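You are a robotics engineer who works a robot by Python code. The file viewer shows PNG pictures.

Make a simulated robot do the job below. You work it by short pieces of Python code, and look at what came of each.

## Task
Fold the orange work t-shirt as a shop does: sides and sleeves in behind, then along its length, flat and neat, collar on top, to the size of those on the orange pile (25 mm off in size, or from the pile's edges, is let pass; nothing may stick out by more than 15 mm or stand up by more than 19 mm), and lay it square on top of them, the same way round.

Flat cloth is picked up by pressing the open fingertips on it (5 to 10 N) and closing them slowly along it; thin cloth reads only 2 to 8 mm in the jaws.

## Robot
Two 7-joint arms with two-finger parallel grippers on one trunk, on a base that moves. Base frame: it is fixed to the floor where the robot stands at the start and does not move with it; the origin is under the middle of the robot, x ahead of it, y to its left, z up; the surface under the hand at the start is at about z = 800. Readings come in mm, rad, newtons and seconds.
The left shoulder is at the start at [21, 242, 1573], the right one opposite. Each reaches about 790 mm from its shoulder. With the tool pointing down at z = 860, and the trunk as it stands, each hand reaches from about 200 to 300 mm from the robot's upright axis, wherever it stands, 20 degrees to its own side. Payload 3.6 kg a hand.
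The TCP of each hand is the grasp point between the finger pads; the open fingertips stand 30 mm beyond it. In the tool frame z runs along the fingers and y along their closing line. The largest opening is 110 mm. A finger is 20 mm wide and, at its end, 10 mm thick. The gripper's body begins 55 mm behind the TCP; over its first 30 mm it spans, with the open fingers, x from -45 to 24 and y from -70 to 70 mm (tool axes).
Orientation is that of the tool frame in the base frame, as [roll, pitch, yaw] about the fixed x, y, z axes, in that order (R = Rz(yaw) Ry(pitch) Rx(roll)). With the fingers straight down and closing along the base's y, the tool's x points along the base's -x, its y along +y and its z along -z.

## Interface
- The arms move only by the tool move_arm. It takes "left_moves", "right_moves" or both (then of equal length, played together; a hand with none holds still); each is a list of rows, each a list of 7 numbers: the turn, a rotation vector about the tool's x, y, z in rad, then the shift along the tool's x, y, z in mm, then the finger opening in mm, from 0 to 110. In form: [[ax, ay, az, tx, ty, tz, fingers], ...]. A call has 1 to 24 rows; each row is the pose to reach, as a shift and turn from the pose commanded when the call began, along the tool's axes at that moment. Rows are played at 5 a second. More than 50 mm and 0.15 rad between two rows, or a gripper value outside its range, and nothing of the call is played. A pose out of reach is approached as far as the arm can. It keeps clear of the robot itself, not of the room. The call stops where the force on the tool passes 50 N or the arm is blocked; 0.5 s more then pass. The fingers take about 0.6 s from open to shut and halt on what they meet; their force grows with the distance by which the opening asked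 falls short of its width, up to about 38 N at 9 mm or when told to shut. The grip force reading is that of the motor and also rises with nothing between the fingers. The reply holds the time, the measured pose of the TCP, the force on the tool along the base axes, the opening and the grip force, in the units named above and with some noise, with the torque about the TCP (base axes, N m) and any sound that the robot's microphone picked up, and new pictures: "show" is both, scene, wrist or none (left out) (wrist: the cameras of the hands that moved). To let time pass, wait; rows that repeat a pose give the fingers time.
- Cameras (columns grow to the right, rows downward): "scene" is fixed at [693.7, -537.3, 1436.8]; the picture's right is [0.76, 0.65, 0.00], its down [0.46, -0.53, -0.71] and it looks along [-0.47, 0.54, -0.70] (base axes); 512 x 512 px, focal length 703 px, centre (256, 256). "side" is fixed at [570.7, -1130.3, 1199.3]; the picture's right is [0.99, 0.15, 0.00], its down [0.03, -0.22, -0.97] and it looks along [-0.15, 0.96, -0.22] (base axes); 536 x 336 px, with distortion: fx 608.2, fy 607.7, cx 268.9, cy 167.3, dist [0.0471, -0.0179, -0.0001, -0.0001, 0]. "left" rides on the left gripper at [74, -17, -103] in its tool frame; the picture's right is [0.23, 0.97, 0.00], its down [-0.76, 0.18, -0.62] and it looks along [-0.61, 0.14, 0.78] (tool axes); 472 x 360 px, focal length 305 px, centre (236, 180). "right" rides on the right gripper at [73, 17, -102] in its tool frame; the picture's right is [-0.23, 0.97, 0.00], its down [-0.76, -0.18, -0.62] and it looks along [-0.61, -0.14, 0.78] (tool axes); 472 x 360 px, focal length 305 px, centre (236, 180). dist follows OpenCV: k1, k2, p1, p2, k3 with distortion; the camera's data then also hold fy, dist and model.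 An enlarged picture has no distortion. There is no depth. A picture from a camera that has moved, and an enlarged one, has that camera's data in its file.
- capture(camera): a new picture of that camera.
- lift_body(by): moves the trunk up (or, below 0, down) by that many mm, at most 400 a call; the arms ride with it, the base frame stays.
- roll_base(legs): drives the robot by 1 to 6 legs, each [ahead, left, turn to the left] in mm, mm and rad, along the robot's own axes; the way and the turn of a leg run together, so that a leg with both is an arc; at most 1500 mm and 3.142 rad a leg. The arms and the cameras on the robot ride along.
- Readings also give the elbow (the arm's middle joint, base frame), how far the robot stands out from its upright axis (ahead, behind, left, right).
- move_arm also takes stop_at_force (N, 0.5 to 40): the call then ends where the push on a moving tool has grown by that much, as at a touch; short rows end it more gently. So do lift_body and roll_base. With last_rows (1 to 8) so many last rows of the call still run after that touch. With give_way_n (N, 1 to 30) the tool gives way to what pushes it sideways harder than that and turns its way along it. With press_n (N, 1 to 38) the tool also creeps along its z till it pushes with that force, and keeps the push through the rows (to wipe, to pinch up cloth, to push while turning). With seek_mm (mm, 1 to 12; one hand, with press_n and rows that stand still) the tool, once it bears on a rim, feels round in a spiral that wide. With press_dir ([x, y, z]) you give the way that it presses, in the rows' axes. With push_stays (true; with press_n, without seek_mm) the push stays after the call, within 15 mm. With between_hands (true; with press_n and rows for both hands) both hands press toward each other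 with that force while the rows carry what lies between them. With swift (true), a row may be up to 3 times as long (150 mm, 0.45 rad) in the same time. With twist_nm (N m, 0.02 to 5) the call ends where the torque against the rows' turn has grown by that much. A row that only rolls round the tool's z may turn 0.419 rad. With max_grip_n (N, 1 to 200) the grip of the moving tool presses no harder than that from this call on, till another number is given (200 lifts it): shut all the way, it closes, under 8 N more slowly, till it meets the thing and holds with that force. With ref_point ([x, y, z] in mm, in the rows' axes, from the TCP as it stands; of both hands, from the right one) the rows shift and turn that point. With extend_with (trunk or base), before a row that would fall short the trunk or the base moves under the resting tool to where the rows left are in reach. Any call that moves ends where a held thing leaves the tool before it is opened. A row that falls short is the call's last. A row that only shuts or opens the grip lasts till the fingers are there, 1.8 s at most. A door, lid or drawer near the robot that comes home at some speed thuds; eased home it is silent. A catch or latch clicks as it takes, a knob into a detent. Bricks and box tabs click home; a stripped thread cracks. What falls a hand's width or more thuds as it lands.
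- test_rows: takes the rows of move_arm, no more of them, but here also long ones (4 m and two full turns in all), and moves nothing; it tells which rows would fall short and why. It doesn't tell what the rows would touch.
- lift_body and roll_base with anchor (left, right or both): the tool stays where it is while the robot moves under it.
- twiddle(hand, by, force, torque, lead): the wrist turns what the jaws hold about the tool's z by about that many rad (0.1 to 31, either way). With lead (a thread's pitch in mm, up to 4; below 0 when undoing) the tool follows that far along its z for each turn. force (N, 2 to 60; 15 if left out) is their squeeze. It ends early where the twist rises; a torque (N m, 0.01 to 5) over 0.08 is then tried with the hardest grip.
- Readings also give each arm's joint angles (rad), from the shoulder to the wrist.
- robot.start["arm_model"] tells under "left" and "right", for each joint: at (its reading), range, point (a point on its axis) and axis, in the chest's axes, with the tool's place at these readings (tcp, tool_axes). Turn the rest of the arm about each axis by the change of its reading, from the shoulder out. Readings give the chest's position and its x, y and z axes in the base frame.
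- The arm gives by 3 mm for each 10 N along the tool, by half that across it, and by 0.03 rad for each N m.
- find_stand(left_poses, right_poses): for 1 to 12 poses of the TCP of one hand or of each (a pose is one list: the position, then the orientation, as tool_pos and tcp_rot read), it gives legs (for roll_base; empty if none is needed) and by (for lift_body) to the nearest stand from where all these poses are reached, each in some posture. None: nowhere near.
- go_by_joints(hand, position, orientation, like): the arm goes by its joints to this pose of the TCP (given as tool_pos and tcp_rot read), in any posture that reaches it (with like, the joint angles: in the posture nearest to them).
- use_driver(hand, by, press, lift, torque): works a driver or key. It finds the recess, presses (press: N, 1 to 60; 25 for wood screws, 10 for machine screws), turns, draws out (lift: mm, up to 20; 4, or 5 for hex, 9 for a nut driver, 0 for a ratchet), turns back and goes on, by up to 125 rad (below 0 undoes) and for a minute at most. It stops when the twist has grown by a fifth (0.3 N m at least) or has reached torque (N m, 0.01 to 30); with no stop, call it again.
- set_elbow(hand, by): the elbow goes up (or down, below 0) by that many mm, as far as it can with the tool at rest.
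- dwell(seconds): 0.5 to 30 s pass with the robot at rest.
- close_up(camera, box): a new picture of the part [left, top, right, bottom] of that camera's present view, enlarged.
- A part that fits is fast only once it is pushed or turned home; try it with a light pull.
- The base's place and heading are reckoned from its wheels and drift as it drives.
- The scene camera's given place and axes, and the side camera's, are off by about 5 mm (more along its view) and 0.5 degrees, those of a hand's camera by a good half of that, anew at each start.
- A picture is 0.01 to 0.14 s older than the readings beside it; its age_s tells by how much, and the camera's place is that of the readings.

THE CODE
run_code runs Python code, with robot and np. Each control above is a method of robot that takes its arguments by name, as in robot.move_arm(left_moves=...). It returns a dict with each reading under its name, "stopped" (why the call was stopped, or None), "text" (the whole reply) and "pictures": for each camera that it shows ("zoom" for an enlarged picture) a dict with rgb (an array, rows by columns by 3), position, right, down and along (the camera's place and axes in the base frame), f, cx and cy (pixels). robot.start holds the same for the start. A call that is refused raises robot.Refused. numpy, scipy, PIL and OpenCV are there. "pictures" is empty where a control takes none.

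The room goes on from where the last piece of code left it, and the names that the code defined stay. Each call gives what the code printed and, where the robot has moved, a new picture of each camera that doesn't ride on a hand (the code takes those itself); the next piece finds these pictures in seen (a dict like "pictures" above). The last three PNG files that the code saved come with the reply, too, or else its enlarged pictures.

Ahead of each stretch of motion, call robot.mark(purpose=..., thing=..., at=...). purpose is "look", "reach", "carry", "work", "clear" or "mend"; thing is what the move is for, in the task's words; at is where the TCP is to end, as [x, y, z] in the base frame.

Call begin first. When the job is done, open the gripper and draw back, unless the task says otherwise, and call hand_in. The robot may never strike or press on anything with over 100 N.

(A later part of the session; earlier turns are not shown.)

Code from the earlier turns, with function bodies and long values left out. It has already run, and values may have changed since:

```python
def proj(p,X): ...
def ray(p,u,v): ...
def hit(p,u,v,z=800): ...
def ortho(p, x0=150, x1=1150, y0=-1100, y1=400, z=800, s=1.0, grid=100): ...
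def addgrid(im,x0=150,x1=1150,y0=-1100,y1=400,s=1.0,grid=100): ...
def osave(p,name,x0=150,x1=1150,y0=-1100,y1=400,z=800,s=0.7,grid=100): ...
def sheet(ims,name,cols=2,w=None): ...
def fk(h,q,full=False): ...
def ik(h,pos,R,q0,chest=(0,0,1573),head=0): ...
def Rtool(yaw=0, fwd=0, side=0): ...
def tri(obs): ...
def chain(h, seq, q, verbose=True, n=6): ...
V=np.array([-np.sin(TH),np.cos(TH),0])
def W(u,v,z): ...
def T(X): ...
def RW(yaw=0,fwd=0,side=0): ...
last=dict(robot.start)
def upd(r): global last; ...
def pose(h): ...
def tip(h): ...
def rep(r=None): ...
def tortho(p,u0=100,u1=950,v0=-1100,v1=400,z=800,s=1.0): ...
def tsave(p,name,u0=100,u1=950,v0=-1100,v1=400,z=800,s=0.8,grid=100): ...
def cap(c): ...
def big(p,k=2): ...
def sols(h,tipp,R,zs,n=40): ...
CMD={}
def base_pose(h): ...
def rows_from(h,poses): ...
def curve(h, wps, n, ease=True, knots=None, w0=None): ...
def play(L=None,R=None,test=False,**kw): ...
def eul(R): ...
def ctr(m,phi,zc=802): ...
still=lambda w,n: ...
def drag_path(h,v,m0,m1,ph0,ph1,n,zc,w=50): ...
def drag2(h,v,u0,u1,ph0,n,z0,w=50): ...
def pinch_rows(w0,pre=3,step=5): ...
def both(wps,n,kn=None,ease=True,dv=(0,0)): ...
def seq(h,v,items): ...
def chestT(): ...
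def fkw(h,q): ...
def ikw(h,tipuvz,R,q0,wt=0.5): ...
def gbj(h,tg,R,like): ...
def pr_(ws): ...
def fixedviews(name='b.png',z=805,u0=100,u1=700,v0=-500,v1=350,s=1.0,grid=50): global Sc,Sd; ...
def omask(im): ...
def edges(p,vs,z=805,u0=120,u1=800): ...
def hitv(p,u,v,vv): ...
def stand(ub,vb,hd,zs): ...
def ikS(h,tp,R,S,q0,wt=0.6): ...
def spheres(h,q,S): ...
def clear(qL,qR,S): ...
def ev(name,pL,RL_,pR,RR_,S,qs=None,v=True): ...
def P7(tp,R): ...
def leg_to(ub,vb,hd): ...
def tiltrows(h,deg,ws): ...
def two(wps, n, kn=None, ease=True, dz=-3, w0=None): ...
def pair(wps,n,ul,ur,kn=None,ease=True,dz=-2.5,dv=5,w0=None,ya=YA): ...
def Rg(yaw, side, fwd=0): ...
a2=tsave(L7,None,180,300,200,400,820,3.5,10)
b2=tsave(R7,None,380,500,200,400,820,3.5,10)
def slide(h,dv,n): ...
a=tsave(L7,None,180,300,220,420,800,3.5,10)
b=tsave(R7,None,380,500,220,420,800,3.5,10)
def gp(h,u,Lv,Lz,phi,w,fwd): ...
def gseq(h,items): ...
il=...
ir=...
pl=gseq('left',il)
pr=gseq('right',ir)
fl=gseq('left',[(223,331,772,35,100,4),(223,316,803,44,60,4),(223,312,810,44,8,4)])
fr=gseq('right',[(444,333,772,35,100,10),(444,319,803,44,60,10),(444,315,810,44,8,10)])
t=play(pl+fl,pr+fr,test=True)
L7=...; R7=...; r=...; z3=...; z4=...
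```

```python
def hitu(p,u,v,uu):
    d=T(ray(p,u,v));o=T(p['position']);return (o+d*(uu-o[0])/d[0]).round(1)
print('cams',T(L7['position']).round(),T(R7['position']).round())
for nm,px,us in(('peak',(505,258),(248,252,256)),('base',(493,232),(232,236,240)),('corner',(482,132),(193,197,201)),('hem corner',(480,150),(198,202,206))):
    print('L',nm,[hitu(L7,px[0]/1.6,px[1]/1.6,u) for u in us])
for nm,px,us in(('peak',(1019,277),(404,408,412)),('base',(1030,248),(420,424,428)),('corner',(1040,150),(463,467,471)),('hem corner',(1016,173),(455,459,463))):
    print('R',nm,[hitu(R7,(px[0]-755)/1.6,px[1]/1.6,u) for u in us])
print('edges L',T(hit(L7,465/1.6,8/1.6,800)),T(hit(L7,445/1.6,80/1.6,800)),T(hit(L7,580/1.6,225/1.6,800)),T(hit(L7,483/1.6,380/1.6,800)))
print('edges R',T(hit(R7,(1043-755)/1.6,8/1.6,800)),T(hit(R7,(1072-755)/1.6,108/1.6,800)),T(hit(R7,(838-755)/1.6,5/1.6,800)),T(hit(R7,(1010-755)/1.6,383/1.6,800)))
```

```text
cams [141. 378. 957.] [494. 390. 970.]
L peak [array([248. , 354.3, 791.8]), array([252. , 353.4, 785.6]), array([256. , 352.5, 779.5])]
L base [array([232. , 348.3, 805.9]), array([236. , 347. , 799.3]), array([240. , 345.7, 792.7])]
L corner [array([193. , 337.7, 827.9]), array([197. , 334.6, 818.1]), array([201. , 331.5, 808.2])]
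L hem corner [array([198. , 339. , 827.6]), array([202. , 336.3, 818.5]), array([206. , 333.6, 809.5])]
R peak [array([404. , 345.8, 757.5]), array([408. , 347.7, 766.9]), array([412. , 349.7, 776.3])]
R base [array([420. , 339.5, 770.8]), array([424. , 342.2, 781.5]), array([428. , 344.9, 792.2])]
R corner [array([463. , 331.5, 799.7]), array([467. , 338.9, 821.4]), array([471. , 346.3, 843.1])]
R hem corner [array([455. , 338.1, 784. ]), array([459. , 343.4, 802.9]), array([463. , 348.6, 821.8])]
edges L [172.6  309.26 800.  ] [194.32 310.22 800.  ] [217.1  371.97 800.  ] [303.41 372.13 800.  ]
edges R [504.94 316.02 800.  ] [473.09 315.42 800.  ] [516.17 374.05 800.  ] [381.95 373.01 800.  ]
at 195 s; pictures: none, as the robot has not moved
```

```python
il=[(223,358,809,32,106,4),(223,355,802,29,110,4),(223,351,796,28,110,4),(223,347.5,790,28,110,4),(223,344,784,29,110,4),(223,340.5,779,30,110,4),(223,336.5,774.5,32,110,4),(223,332.5,771,34,110,4),(223,328.5,768,36,110,4)]
ir=[(446,360,809,30,106,10),(447,356.5,802,26,110,10),(448,353,796,25,110,10),(448,350,790,24,110,10),(449,346.5,784,25,110,10),(449,342.5,778,27,110,10),(449,337,772,30,110,10),(449,331,767,33,110,10),(449,325.5,763,36,110,10)]
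pl=gseq('left',il);pr=gseq('right',ir)
t=play(pl,pr,test=True)
if 'every row' in t['text']:
    r=play(pl,pr,stop_at_force=5);rep(r)
    L7=cap('left');R7=cap('right')
    z3=robot.close_up(camera='left',box=[200,40,450,231])['pictures']['zoom']
    z4=robot.close_up(camera='right',box=[22,40,272,231])['pictures']['zoom']
    sheet([big(L7,1.6),big(R7,1.6),big(z3,1.6),big(z4,1.6)],'b.png')
```

```text
every row is in reach
stopped: stopped in row 6 (left hand): the force on the tool changed by as much as was asked; the commanded pose now lies on the row's line, as far along as the tool got clock 197.6
left tip(uvz) [223.8 298.8 809.6] z [ 0.07 -0.47 -0.88] y [-0.01  0.88 -0.47] F [0.4, 0.1, 2.0] w 109.8 gf 0.0 q [ 0.65  0.23 -1.26  1.71  1.33 -1.5   1.24]
right tip(uvz) [448.4 298.6 806.8] z [ 0.17 -0.4  -0.9 ] y [ 0.   -0.91  0.41] F [-0.2, -0.2, 0.2] w 110.0 gf 0.0 q [ 0.93  0.21 -1.17  1.13  1.36 -2.25 -1.11]
base [-87.6, 242.1, 0.498] [-77.6 245.5   0. ] chest [-59.5, 256.9, 1259.7]
  > left joints allow a turn about the tool's z of: [4.363, -1.92]
  > right joints allow a turn about the tool's z of: [4.712, -1.92]
  > stopped in row 6 (left hand): the force on the tool changed by as much as was asked; the commanded pose now lies on the row's line, as far along as the tool got
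at 198 s; pictures: scene, side, b.png
```

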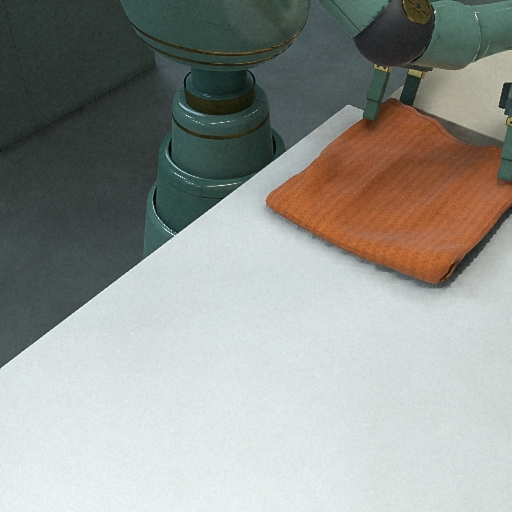

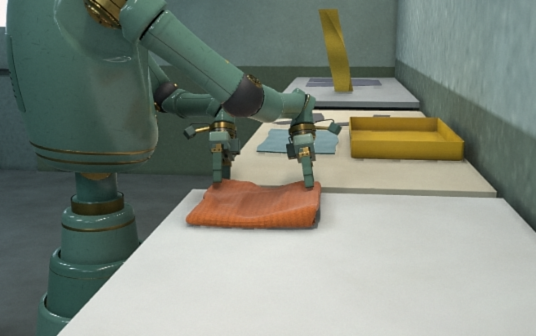

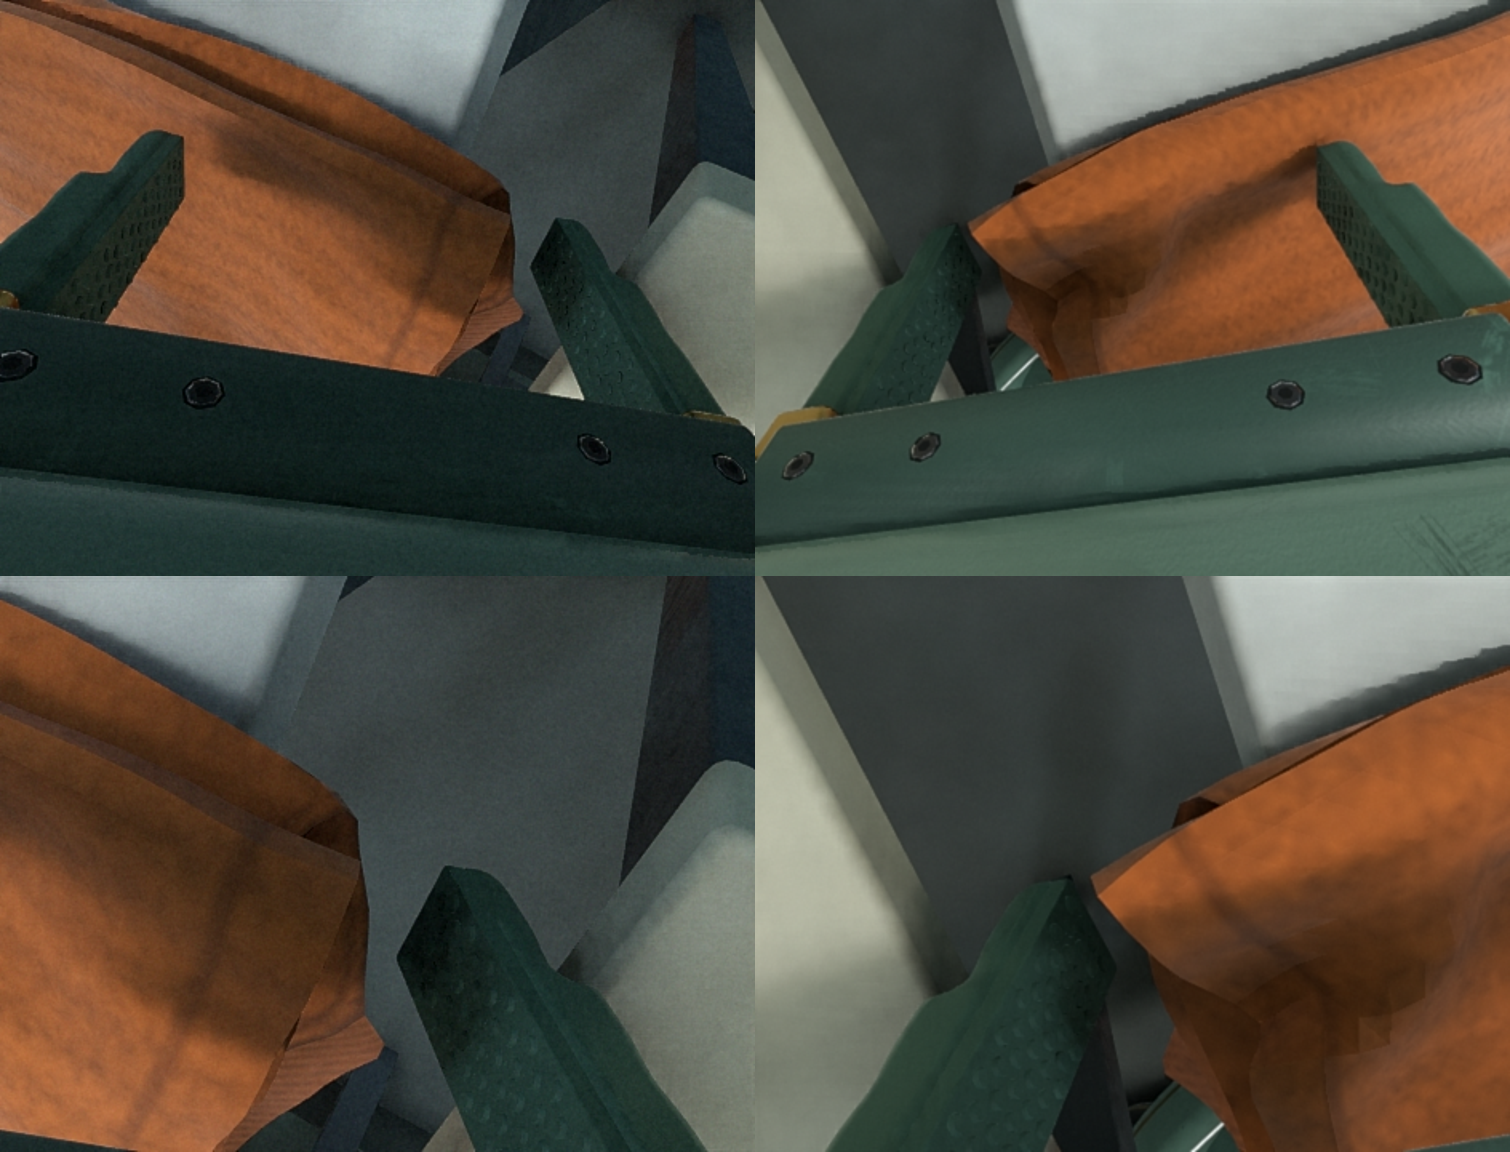

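```python
CMD.clear()
il=[(223,343.5,784.5,28.5,110,4),(223,341,782,29,110,4),(223,337,777.5,31,110,4),(223,332.5,772.5,33.5,110,4),(223,329,769.5,35,110,4),(223,326.5,768,36,110,4)]
ir=[(449,345,784.5,25,110,10),(449,342.5,781,26.5,110,10),(449,338.5,776.5,28,110,10),(449,333.5,771,30.5,110,10),(449,328.5,766.5,33,110,10),(449,324,763.5,36,110,10)]
pl=gseq('left',il);pr=gseq('right',ir)
r=play(pl,pr,stop_at_force=5);rep(r)
L7=cap('left');R7=cap('right')
z3=robot.close_up(camera='left',box=[200,60,450,251])['pictures']['zoom']
z4=robot.close_up(camera='right',box=[22,60,272,251])['pictures']['zoom']
sheet([big(L7,1.6),big(R7,1.6),big(z3,1.6),big(z4,1.6)],'b.png')
```

```text
stopped: None clock 199.4
left tip(uvz) [221.8 281.5 800.3] z [ 0.07 -0.59 -0.8 ] y [-0.   0.8 -0.6] F [0.5, -0.1, 0.4] w 110.0 gf 0.0 q [ 0.58  0.23 -1.21  1.65  1.37 -1.35  1.04]
right tip(uvz) [449.  279.1 795.5] z [ 0.17 -0.59 -0.79] y [-0.   -0.8   0.59] F [0.1, -0.6, 0.3] w 110.0 gf 0.0 q [ 0.96  0.09 -1.23  0.88  1.34 -2.33 -1.12]
base [-87.6, 242.1, 0.498] [-77.6 245.5   0. ] chest [-59.3, 256.7, 1259.7]
  > left joints allow a turn about the tool's z of: [4.014, -2.094]
  > right joints allow a turn about the tool's z of: [4.712, -1.92]
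at 199 s; pictures: scene, side, b.png
```

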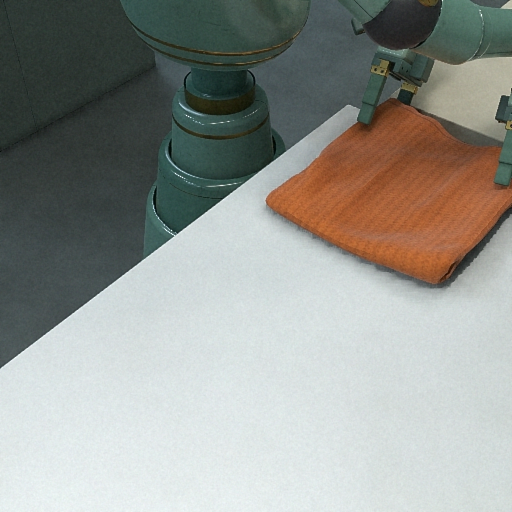

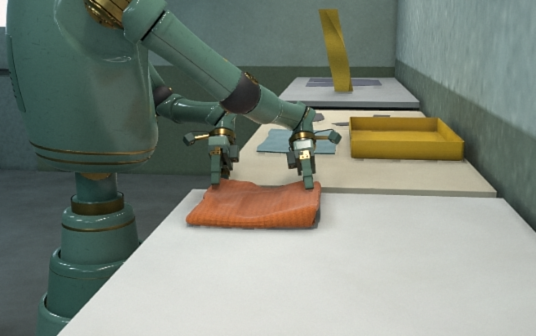

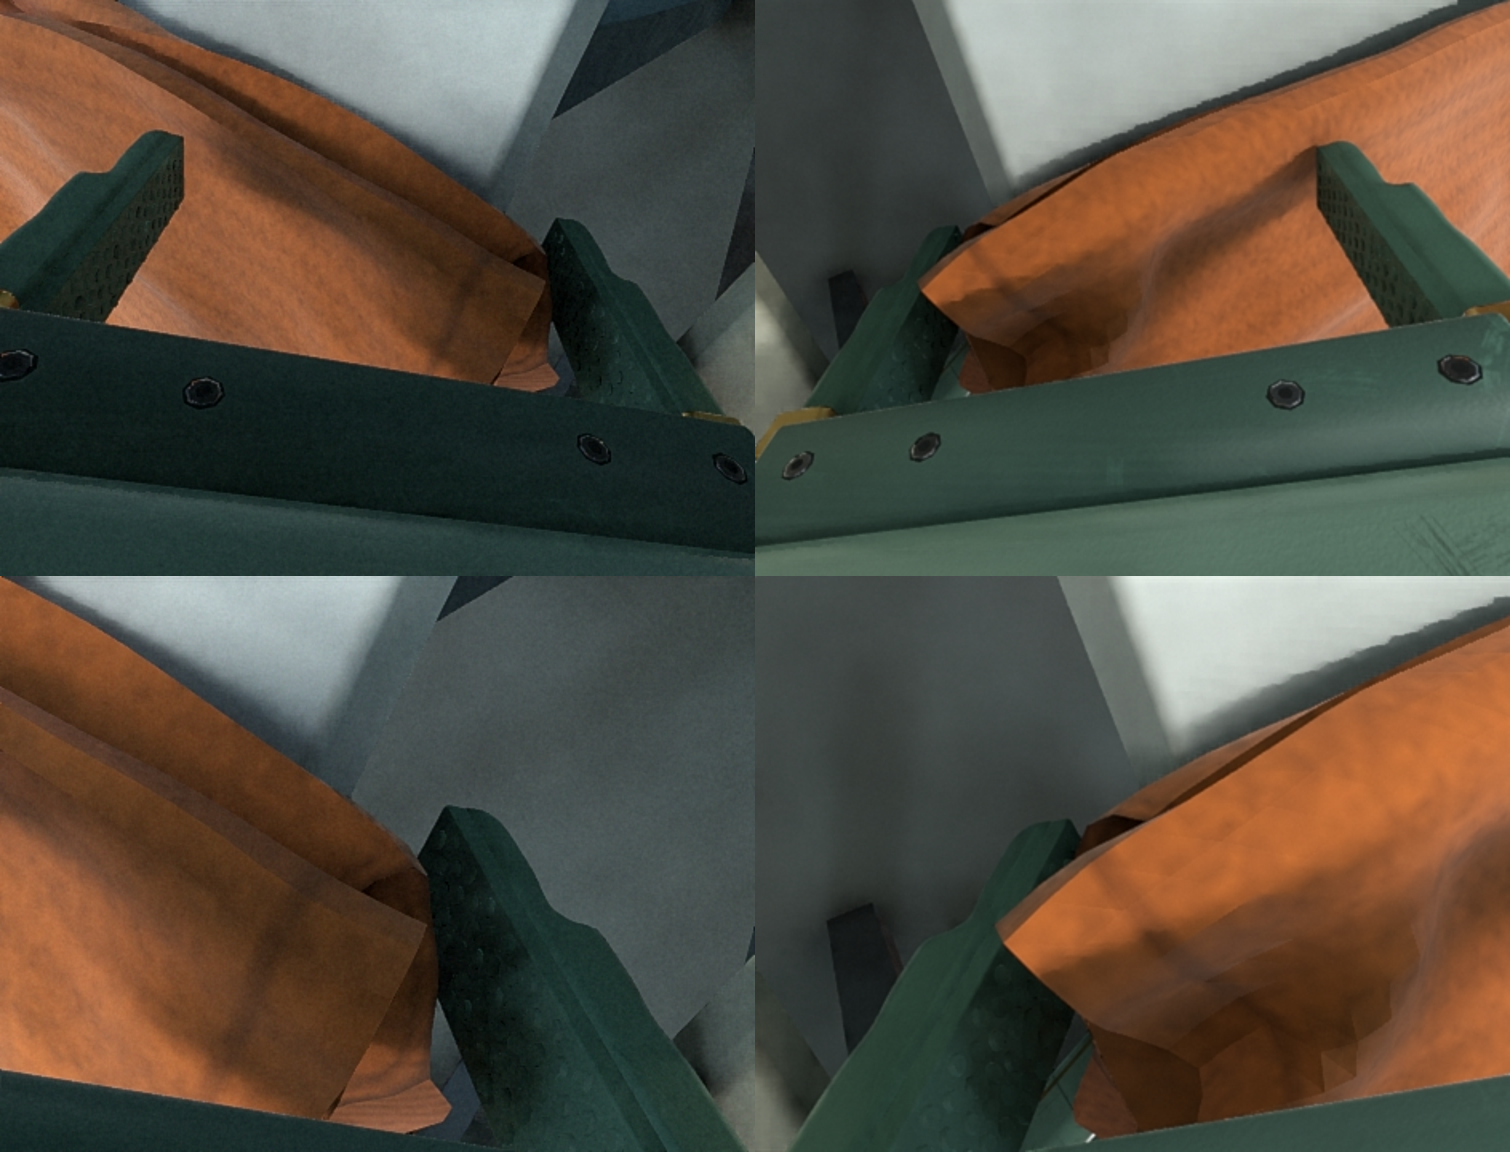

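```python
il=[(223,323,769,37.5,110,4),(223,321.5,773,39,108,4),(223,321,778,40.5,104,4),(223,320.5,783,42,96,4),(223,320,788,43,86,4),(223,319,793,44,76,4),(223,317.5,798,44,66,4),(223,316,802,44,56,4),(223,314,806,44,46,4),(223,312.5,809,44,36,4)]
ir=[(448,322.5,766,37,110,10),(448,322.5,771,38.5,108,10),(447,323,776,40,104,10),(447,323.5,781,41.5,96,10),(446,323.5,786,43,86,10),(446,323,791,44,76,10),(446,322,796,44,66,10),(446,320.5,800,44,56,10),(446,318.5,804,44,46,10),(446,317,807,44,36,10)]
pl=gseq('left',il);pr=gseq('right',ir)
t=play(pl,pr,test=True)
if 'every row' in t['text']:
    robot.mark(purpose='work',thing='orange work t-shirt: close on all layers of the folded end',at=[float(x) for x in W(221,326,836)])
    r=play(pl,pr);rep(r)
    L7=cap('left');R7=cap('right')
    z3=robot.close_up(camera='left',box=[150,40,390,223])['pictures']['zoom']
    z4=robot.close_up(camera='right',box=[82,40,322,223])['pictures']['zoom']
    sheet([big(L7,1.6),big(R7,1.6),big(z3,1.6),big(z4,1.6)],'b.png')
```

```text
every row is in reach
stopped: None clock 201.9
left tip(uvz) [222.6 299.  821.6] z [ 0.07 -0.7  -0.71] y [-0.    0.71 -0.7 ] F [0.6, -0.1, 0.5] w 35.7 gf 0.0 q [ 0.57  0.31 -1.14  1.68  1.54 -1.3   0.9 ]
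right tip(uvz) [446.3 303.7 819. ] z [ 0.17 -0.69 -0.7 ] y [-0.   -0.71  0.7 ] F [0.3, -0.5, 0.2] w 36.1 gf 0.1 q [ 1.05 -0.14 -1.27  0.5   1.31 -2.34 -1.2 ]
base [-87.6, 242.1, 0.498] [-77.6 245.5   0. ] chest [-59.4, 256.9, 1259.7]
  > left joints allow a turn about the tool's z of: [3.84, -2.094]
  > right joints allow a turn about the tool's z of: [4.363, -1.745]
at 202 s; pictures: scene, side, b.png
```

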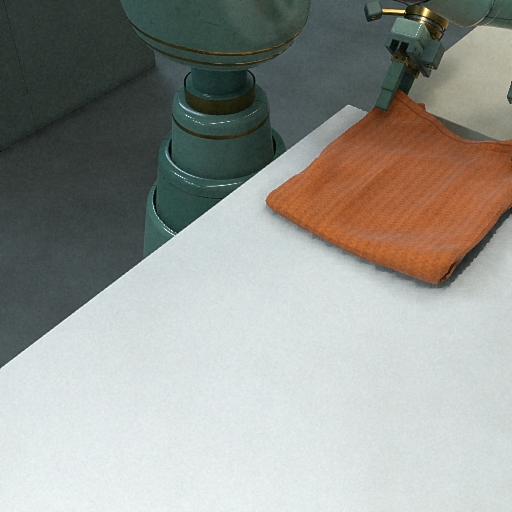

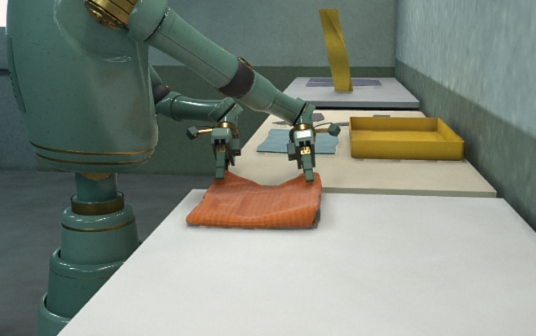

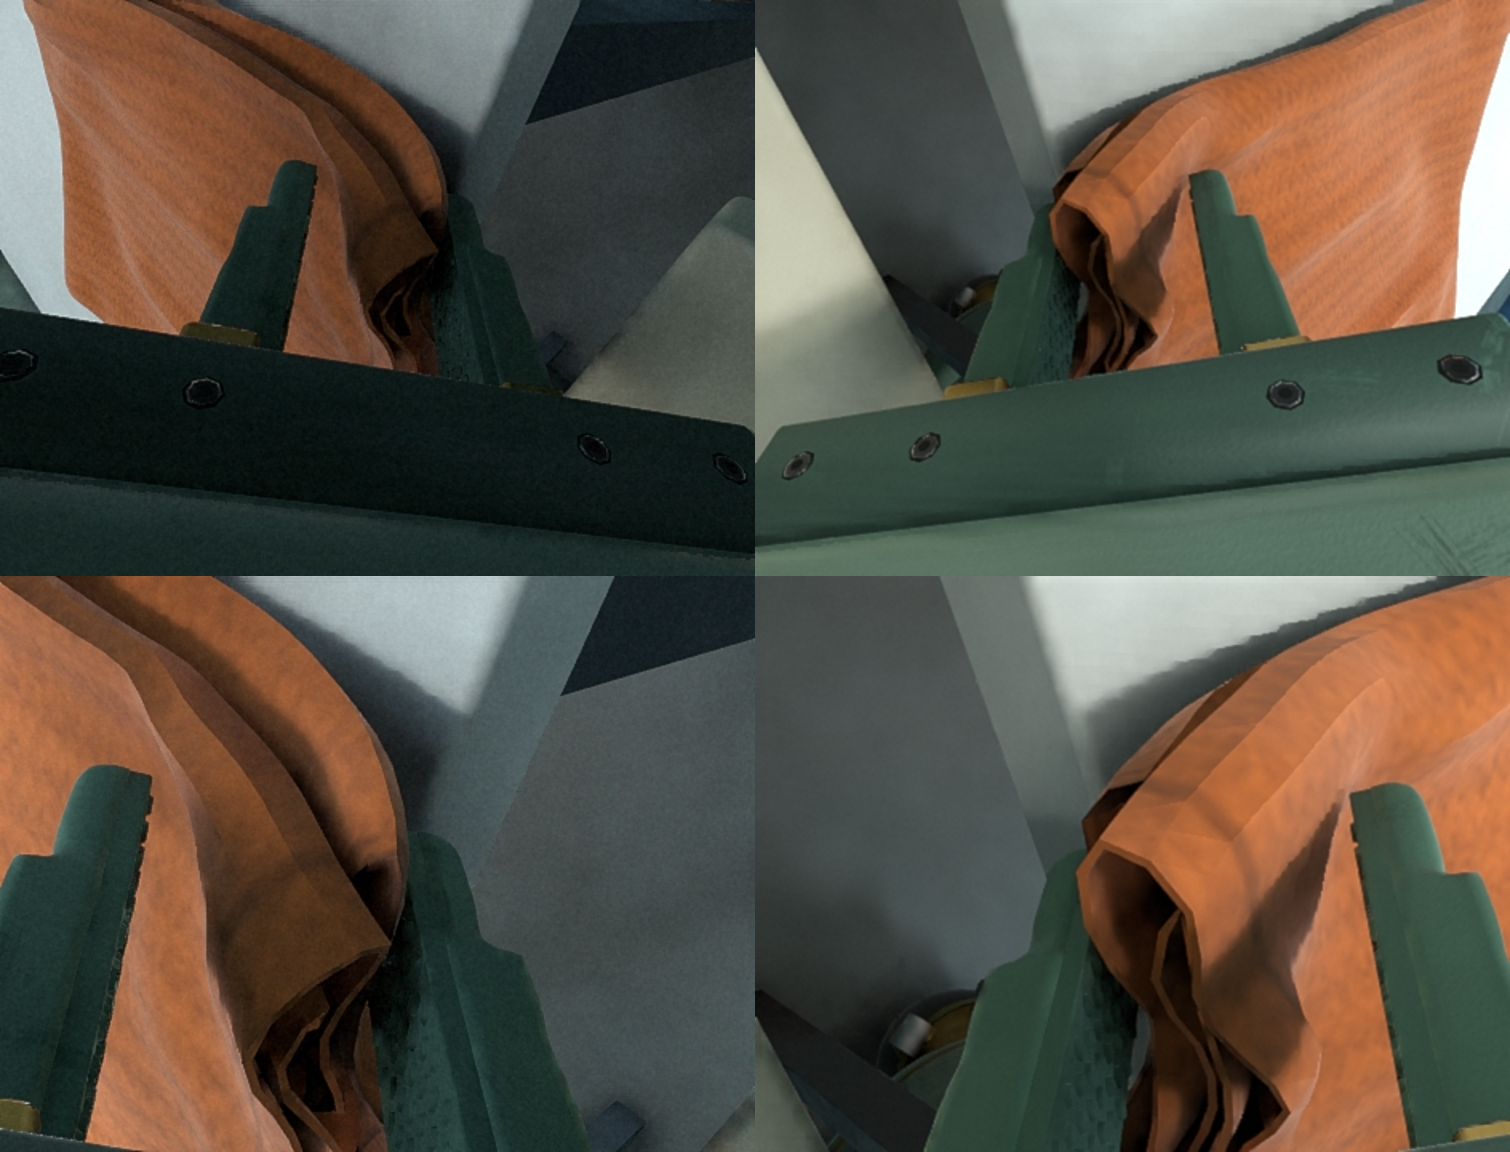

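```python
rep(last)
print(last['text'])
```

```text
stopped: None clock 201.9
left tip(uvz) [222.6 299.  821.6] z [ 0.07 -0.7  -0.71] y [-0.    0.71 -0.7 ] F [0.6, -0.1, 0.5] w 35.7 gf 0.0 q [ 0.57  0.31 -1.14  1.68  1.54 -1.3   0.9 ]
right tip(uvz) [446.3 303.7 819. ] z [ 0.17 -0.69 -0.7 ] y [-0.   -0.71  0.7 ] F [0.3, -0.5, 0.2] w 36.1 gf 0.1 q [ 1.05 -0.14 -1.27  0.5   1.31 -2.34 -1.2 ]
base [-87.6, 242.1, 0.498] [-77.6 245.5   0. ] chest [-59.4, 256.9, 1259.7]
  > left joints allow a turn about the tool's z of: [3.84, -2.094]
  > right joints allow a turn about the tool's z of: [4.363, -1.745]
clock: 201.9
left_tool_pos: [207.1, 328.8, 842.9]
left_tcp_rot: [-2.363, 0.051, -3.05]
left_contact_force: [0.6, -0.1, 0.5]
left_wrist_torque: [0.06, 0.06, -0.06]
left_gripper_width: 35.7
left_gripper_force: 0.0
left_joint angles: [0.569, 0.312, -1.141, 1.677, 1.539, -1.295, 0.895]
left_elbow: [-57.9, 613.0, 993.0]
right_tool_pos: [427.4, 342.3, 840.0]
right_tcp_rot: [2.355, -0.126, 0.164]
right_contact_force: [0.3, -0.5, 0.2]
right_wrist_torque: [0.13, 0.06, 0.05]
right_gripper_width: 36.1
right_gripper_force: 0.1
right_joint angles: [1.047, -0.145, -1.269, 0.497, 1.306, -2.337, -1.204]
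right_elbow: [261.9, 238.9, 1090.1]
left joints allow a turn about the tool's z of: [3.84, -2.094]
right joints allow a turn about the tool's z of: [4.363, -1.745]
trunk travel left (down, up): [-373.0, 390.0]
robot x, y, heading: [-87.6, 242.1, 0.498]
stands out: [610.0, 310.0, 380.0, 300.0]
chest position: [-59.4, 256.9, 1259.7]
chest axes: [[0.8752, 0.4753, -0.0904], [-0.4773, 0.8788, -0.0001], [0.0794, 0.0432, 0.9959]]
at 202 s; pictures: none, as the robot has not moved
```

```python
pl=cap('left');pr=cap('right');ps=cap('scene');pd=cap('side')
sheet([big(pl,2),big(pr,2)],'a.png')
sheet([big(ps,1.6),big(pd,1.6)],'b.png')
```

```text
at 202 s; pictures: a.png, b.png
```

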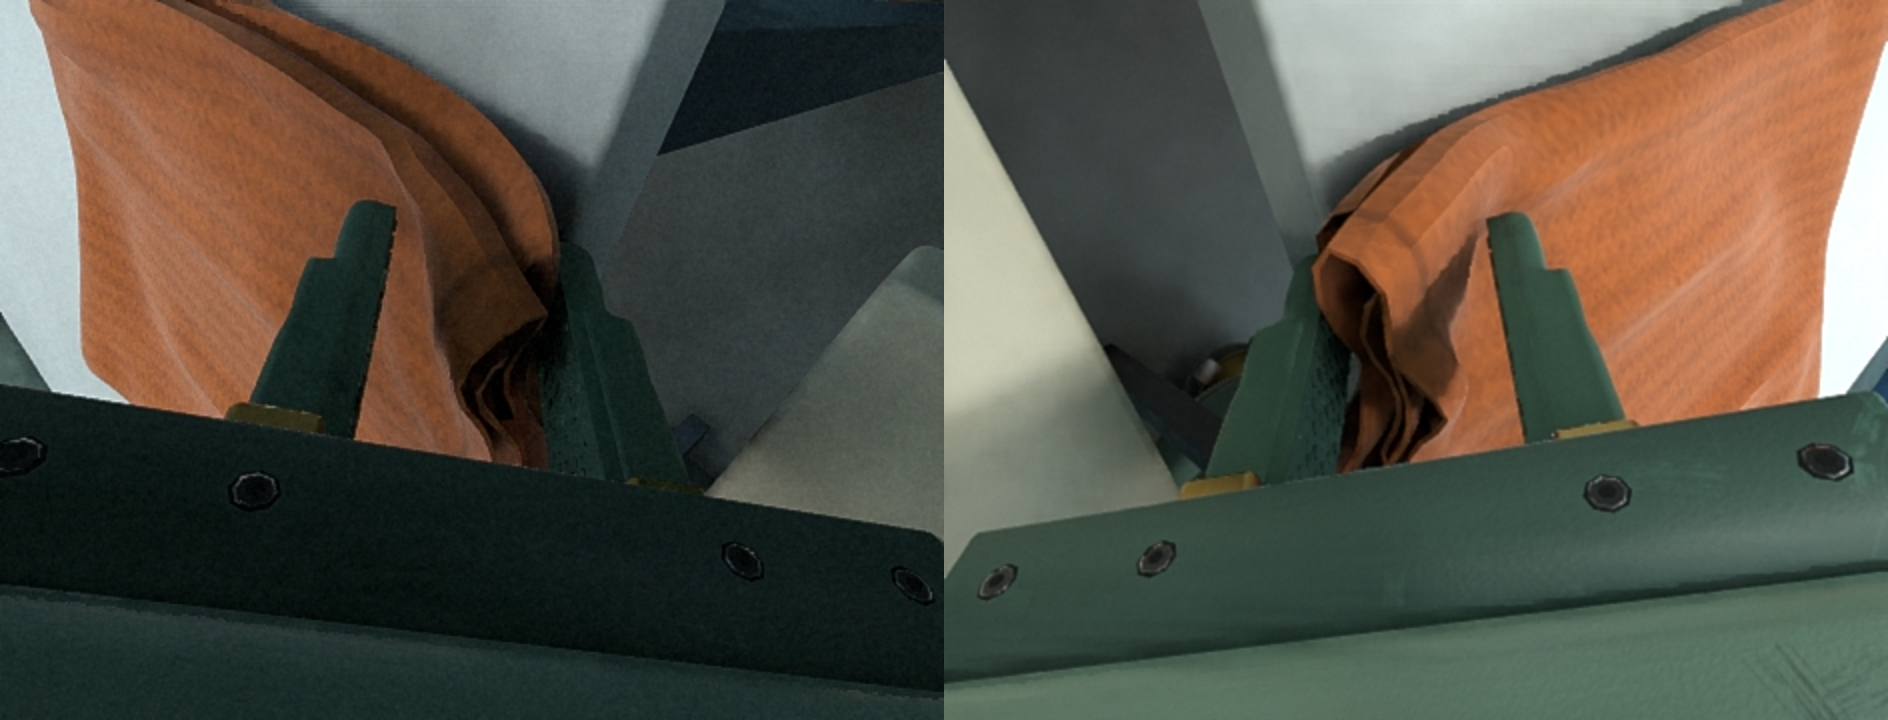

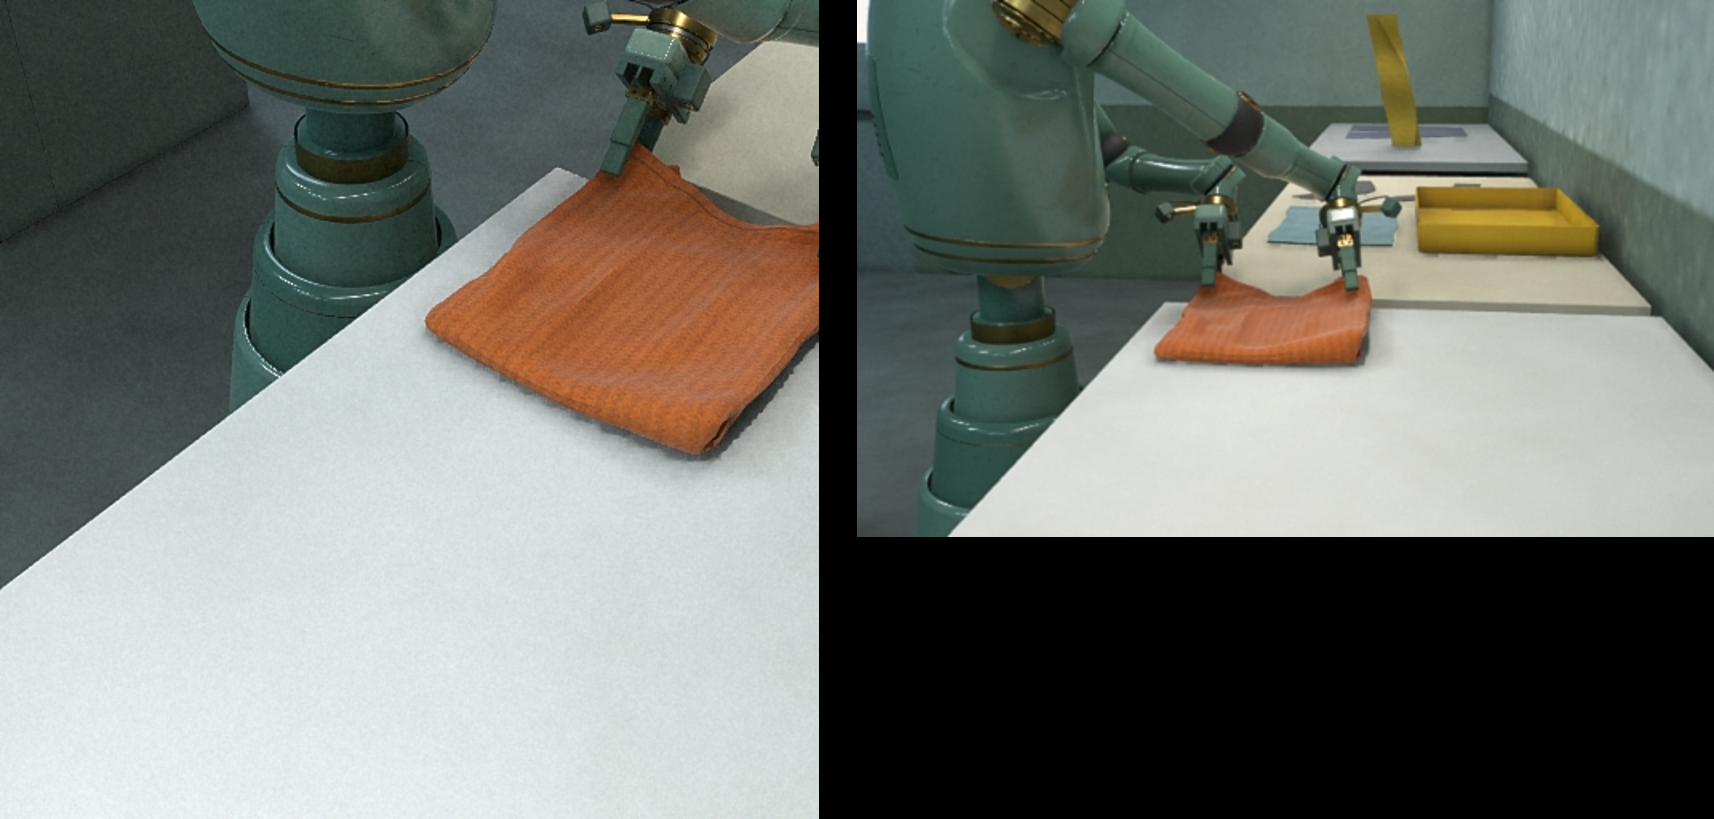

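```python
robot.mark(purpose='reach',thing='collar end of the folded orange t-shirt',at=[float(x) for x in W(223,311,811)-30*RW(0,4,-44)[:,2]])
ws=[27,18,10,0,0]
wg=[27,18,10,7,7]
L=[];R=[]
for w,g in zip(ws,wg):
    p=gp('left',223,311.5,810.5,44,g,4);L.append((p[0],p[1],w))
    p=gp('right',446,315.5,809,44,g,10);R.append((p[0],p[1],w))
play(L,R,test=True)
r=play(L,R);rep(r)
pl=cap('left');pr=cap('right')
sheet([big(pl,2),big(pr,2)],'a.png')
```

```text
right hand would fall short: row 5 (row 5: the arm is stretched; short by 3.0 mm and 0.0 rad; the last pose is in reach with the trunk moved by -100.0 mm; with extend_with the robot looks for a place from which the rows are in reach)
stopped: None clock 203.2
left tip(uvz) [222.2 307.9 814.1] z [ 0.07 -0.7  -0.71] y [-0.    0.71 -0.71] F [0.6, -0.5, 3.6] w 7.1 gf 27.0 q [ 0.56  0.33 -1.13  1.65  1.56 -1.28  0.84]
right tip(uvz) [446.2 310.2 813.5] z [ 0.17 -0.69 -0.7 ] y [-0.   -0.71  0.7 ] F [-0.5, -0.7, 2.1] w 8.0 gf 11.4 q [ 1.09 -0.28 -1.33  0.22  1.22 -2.11 -1.4 ]
base [-87.6, 242.1, 0.498] [-77.6 245.5   0. ] chest [-59.6, 256.5, 1259.7]
  > right hand out of reach, approached as far as the arm can: row 5 (row 5: the arm is stretched; short by 3.0 mm and 0.0 rad)
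  > left joints allow a turn about the tool's z of: [3.84, -2.094]
  > right joints allow a turn about the tool's z of: [4.363, -1.571]
at 203 s; pictures: scene, side, a.png
```

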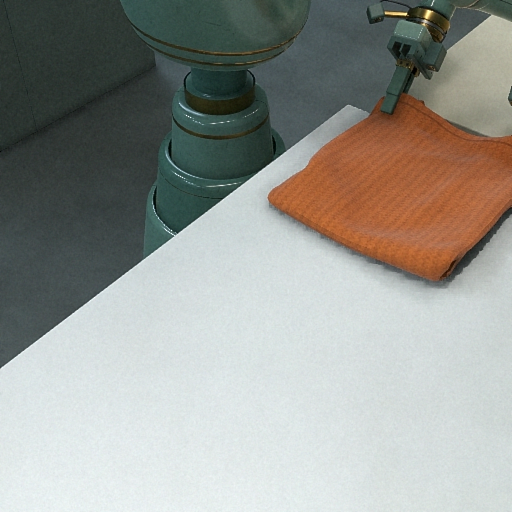

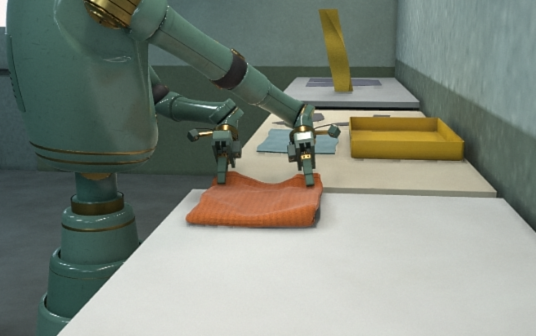

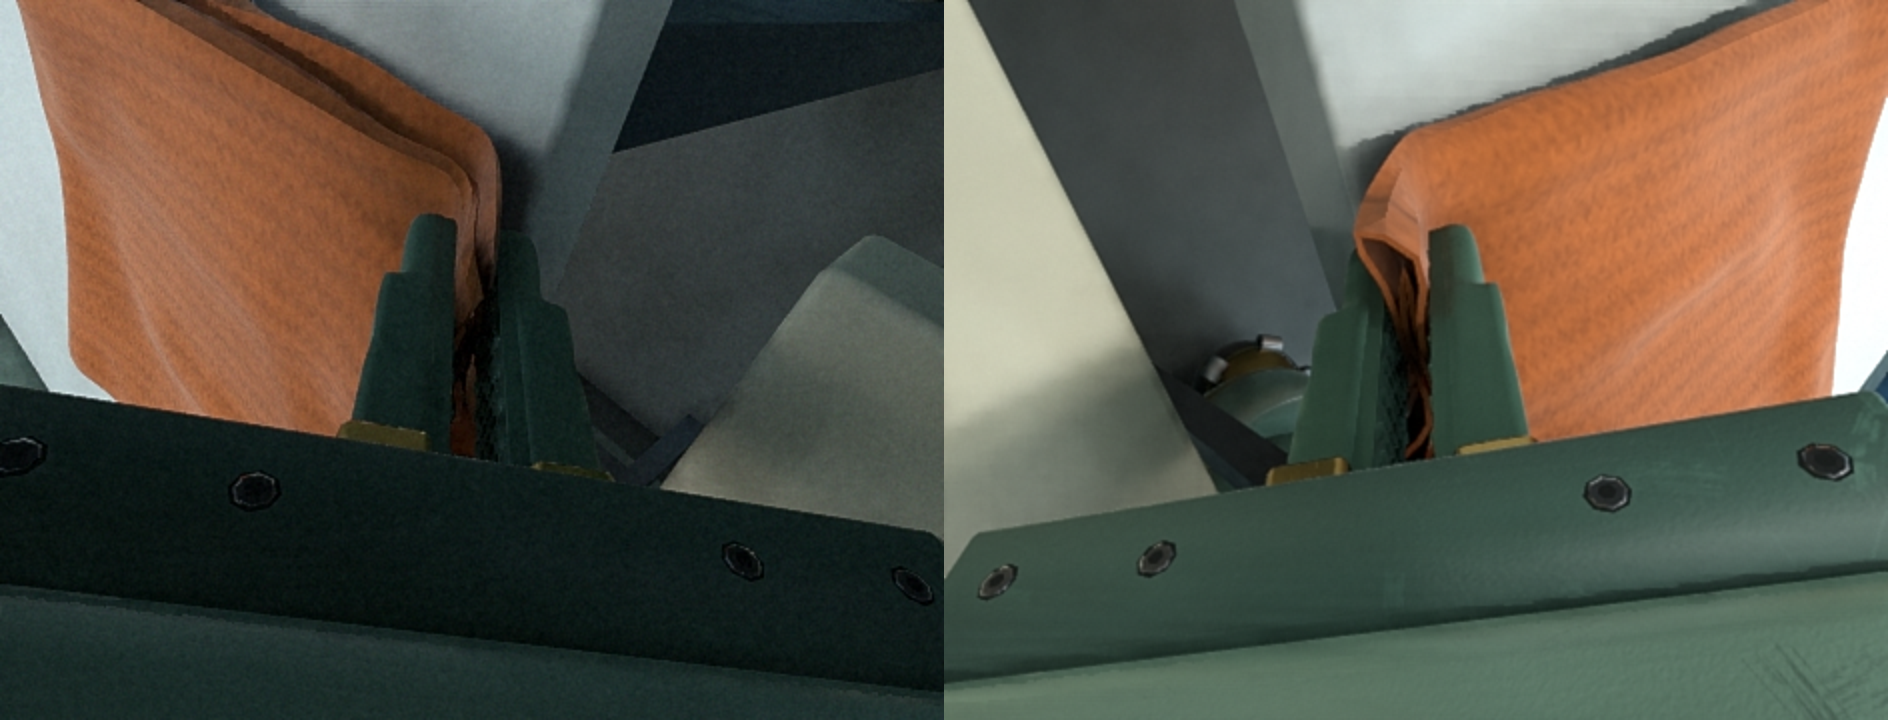

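```python
zl=robot.close_up(camera='left',box=[180,70,300,230])['pictures']['zoom'];zr=robot.close_up(camera='right',box=[180,70,300,230])['pictures']['zoom']
sheet([zl['rgb'],zr['rgb']],'a.png')
np.set_printoptions(precision=2,suppress=True,linewidth=200)
vc=-738
for ub,zs in((-130,1450),(-180,1450),(-180,1380),(-220,1450),(-220,1380),(-180,1540)):
    S=stand(ub,vc,0,zs);print('--',ub,zs)
    qs=None
    for nm,u,z,f in(('carry',470,1240,10),('top',632,1195,30),('mid',480,1030,45),('end',315,868,55),('out',255,880,55),('up',255,1000,40)):
        qs,e,cl=ev(nm,(u,vc+112,z),Rtool(-90,f,0),(u,vc-112,z),Rtool(90,f,0),S,qs)
```

```text
-- -130 1450
carry    eL 0 eR 0 arm-arm 108 torso 116 low 1300 [ 1.23  0.07 -0.72  0.98  1.5  -2.29 -0.19] [ 1.18  0.02 -0.58  0.98  1.4  -2.36 -0.2 ]
top      eL 37 eR 37 arm-arm 130 torso 97 low 1330 [ 1.41 -0.11 -1.19  0.19  1.24 -1.04 -0.93] [ 1.39 -0.12 -0.94  0.19  1.01 -1.06 -0.95]
mid      eL 72 eR 72 arm-arm 27 torso 53 low 1120 [ 1.07 -0.22 -1.63  0.13  0.95 -0.7  -0.47] [ 1.03 -0.23 -1.13  0.13  0.5  -0.72 -0.52]
end      eL 0 eR 60 arm-arm 91 torso -16 low 879 [ 0.78  0.23 -2.12  1.16  0.04 -1.27  1.06] [ 0.46 -0.2  -1.74  0.13 -0.67 -0.9   1.22]
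out      eL 0 eR 87 arm-arm 87 torso -39 low 855 [ 0.72  0.32 -2.09  1.39  0.04 -1.49  1.09] [ 0.33 -0.22 -1.53  0.13 -0.88 -1.14  1.34]
up       eL 0 eR 0 arm-arm 108 torso 8 low 1084 [ 0.99  0.53 -1.94  1.96  0.58 -1.64  0.79] [-0.14  0.13 -0.55  1.96  0.05 -1.41 -0.56]
-- -180 1450
carry    eL 2 eR 2 arm-arm 109 torso 95 low 1396 [ 1.53 -0.13 -1.04  0.2   1.52 -1.76 -0.72] [ 1.53 -0.13 -1.06  0.2   1.54 -1.75 -0.72]
top      eL 77 eR 77 arm-arm 149 torso 99 low 1324 [ 1.4  -0.1  -1.18  0.19  1.18 -0.91 -0.98] [ 1.4  -0.1  -1.2   0.19  1.2  -0.9  -0.98]
mid      eL 33 eR 33 arm-arm 78 torso 63 low 1130 [ 1.08 -0.18 -1.48  0.13  0.87 -0.58 -0.62] [ 1.07 -0.18 -1.39  0.13  0.79 -0.58 -0.63]
end      eL 40 eR 40 arm-arm 72 torso -1 low 904 [ 0.59 -0.19 -2.15  0.13 -0.23 -0.73  1.14] [ 0.58 -0.19 -1.97  0.13 -0.41 -0.72  1.12]
out      eL 72 eR 72 arm-arm 37 torso -21 low 876 [ 0.45 -0.22 -1.9   0.13 -0.49 -0.98  1.25] [ 0.44 -0.21 -1.72  0.13 -0.67 -0.97  1.24]
up       eL 0 eR 0 arm-arm 108 torso 28 low 1083 [ 0.    0.1  -0.52  1.82  0.12 -1.39 -0.59] [ 0.13  0.27 -0.73  1.82  0.22 -1.46 -0.33]
-- -180 1380
carry    eL 3 eR 3 arm-arm 110 torso 93 low 1337 [ 1.67 -0.13 -1.07  0.2   1.66 -1.91 -0.65] [ 1.66 -0.14 -1.    0.19  1.59 -1.92 -0.65]
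top      eL 69 eR 69 arm-arm 145 torso 100 low 1317 [ 1.53 -0.1  -1.28  0.19  1.36 -1.02 -0.96] [ 1.53 -0.1  -1.26  0.19  1.34 -1.03 -0.96]
mid      eL 0 eR 0 arm-arm 108 torso 140 low 1138 [ 1.07  0.29 -1.33  1.16  0.72 -1.14 -0.17] [ 1.06  0.29 -1.31  1.16  0.71 -1.15 -0.18]
end      eL 0 eR 0 arm-arm 108 torso 115 low 946 [ 0.6   0.39 -1.48  1.38 -0.09 -1.17  0.46] [ 0.59  0.39 -1.46  1.38 -0.09 -1.16  0.44]
out      eL 0 eR 0 arm-arm 108 torso 56 low 958 [ 0.49  0.48 -1.46  1.61 -0.1  -1.34  0.49] [ 0.48  0.48 -1.45  1.61 -0.11 -1.33  0.48]
up       eL 0 eR 0 arm-arm 108 torso 92 low 1104 [ 0.65  0.56 -1.27  2.03  0.66 -1.78  0.29] [ 0.64  0.56 -1.25  2.03  0.65 -1.78  0.27]
-- -220 1450
carry    eL 31 eR 31 arm-arm 125 torso 97 low 1395 [ 1.54 -0.11 -1.24  0.19  1.65 -1.59 -0.8 ] [ 1.54 -0.12 -1.17  0.19  1.58 -1.6  -0.8 ]
top      eL 111 eR 111 arm-arm 163 torso 101 low 1319 [ 1.41 -0.08 -1.35  0.19  1.3  -0.8  -1.  ] [ 1.4  -0.08 -1.25  0.19  1.21 -0.81 -1.  ]
mid      eL 1 eR 1 arm-arm 107 torso 69 low 1137 [ 1.1  -0.15 -1.59  0.13  1.   -0.49 -0.69] [ 1.1  -0.15 -1.49  0.13  0.91 -0.5  -0.7 ]
end      eL 20 eR 21 arm-arm 91 torso 11 low 926 [ 0.67 -0.18 -2.27  0.13 -0.09 -0.59  1.06] [ 0.66 -0.18 -2.09  0.13 -0.25 -0.59  1.04]
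out      eL 57 eR 58 arm-arm 53 torso -8 low 896 [ 0.55 -0.21 -2.15  0.13 -0.22 -0.84  1.18] [ 0.53 -0.2  -1.85  0.13 -0.51 -0.82  1.15]
up       eL 0 eR 0 arm-arm 108 torso 62 low 1098 [ 0.21  0.21 -0.67  1.69  0.24 -1.41 -0.42] [ 0.25  0.26 -0.74  1.69  0.27 -1.42 -0.35]
-- -220 1380
carry    eL 31 eR 31 arm-arm 125 torso 96 low 1336 [ 1.67 -0.12 -1.18  0.19  1.69 -1.74 -0.74] [ 1.67 -0.11 -1.21  0.19  1.71 -1.74 -0.74]
top      eL 102 eR 102 arm-arm 159 torso 102 low 1309 [ 1.52 -0.09 -1.27  0.19  1.3  -0.92 -0.99] [ 1.52 -0.08 -1.3   0.19  1.33 -0.92 -0.99]
mid      eL 0 eR 0 arm-arm 108 torso 128 low 1138 [ 1.15  0.17 -1.37  0.85  0.78 -0.96 -0.32] [ 1.16  0.17 -1.4   0.85  0.79 -0.96 -0.31]
end      eL 0 eR 0 arm-arm 108 torso 109 low 946 [ 0.65  0.33 -1.44  1.23 -0.09 -1.04  0.38] [ 0.66  0.33 -1.46  1.23 -0.08 -1.04  0.4 ]
out      eL 0 eR 0 arm-arm 108 torso 95 low 958 [ 0.53  0.43 -1.42  1.5  -0.09 -1.23  0.41] [ 0.55  0.44 -1.44  1.5  -0.08 -1.24  0.43]
up       eL 0 eR 0 arm-arm 108 torso 131 low 1115 [ 0.72  0.53 -1.25  1.9   0.68 -1.67  0.2 ] [ 0.74  0.54 -1.28  1.9   0.69 -1.67  0.22]
-- -180 1540
carry    eL 7 eR 7 arm-arm 112 torso 93 low 1409 [ 1.4  -0.12 -1.25  0.2   1.59 -1.52 -0.8 ] [ 1.39 -0.13 -1.13  0.19  1.47 -1.53 -0.81]
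top      eL 93 eR 93 arm-arm 157 torso 95 low 1335 [ 1.27 -0.09 -1.26  0.19  1.15 -0.74 -0.98] [ 1.27 -0.09 -1.18  0.19  1.07 -0.74 -0.99]
mid      eL 11 eR 11 arm-arm 117 torso 59 low 1143 [ 0.94 -0.12 -1.59  0.19  0.57 -0.38 -0.33] [ 0.93 -0.12 -1.55  0.19  0.54 -0.38 -0.34]
end      eL 29 eR 29 arm-arm 127 torso 10 low 976 [ 0.54 -0.11 -1.92  0.19 -0.54 -0.59  1.13] [ 0.54 -0.11 -1.9   0.19 -0.56 -0.59  1.13]
out      eL 0 eR 0 arm-arm 108 torso 23 low 958 [ 0.48 -0.01 -1.86  0.45 -0.49 -0.87  1.11] [ 0.47 -0.01 -1.83  0.45 -0.51 -0.86  1.1 ]
up       eL 0 eR 0 arm-arm 108 torso 93 low 1120 [ 0.66  0.44 -1.61  1.5   0.28 -1.25  0.41] [ 0.73  0.43 -1.72  1.5   0.32 -1.25  0.49]
at 203 s; pictures: a.png
```

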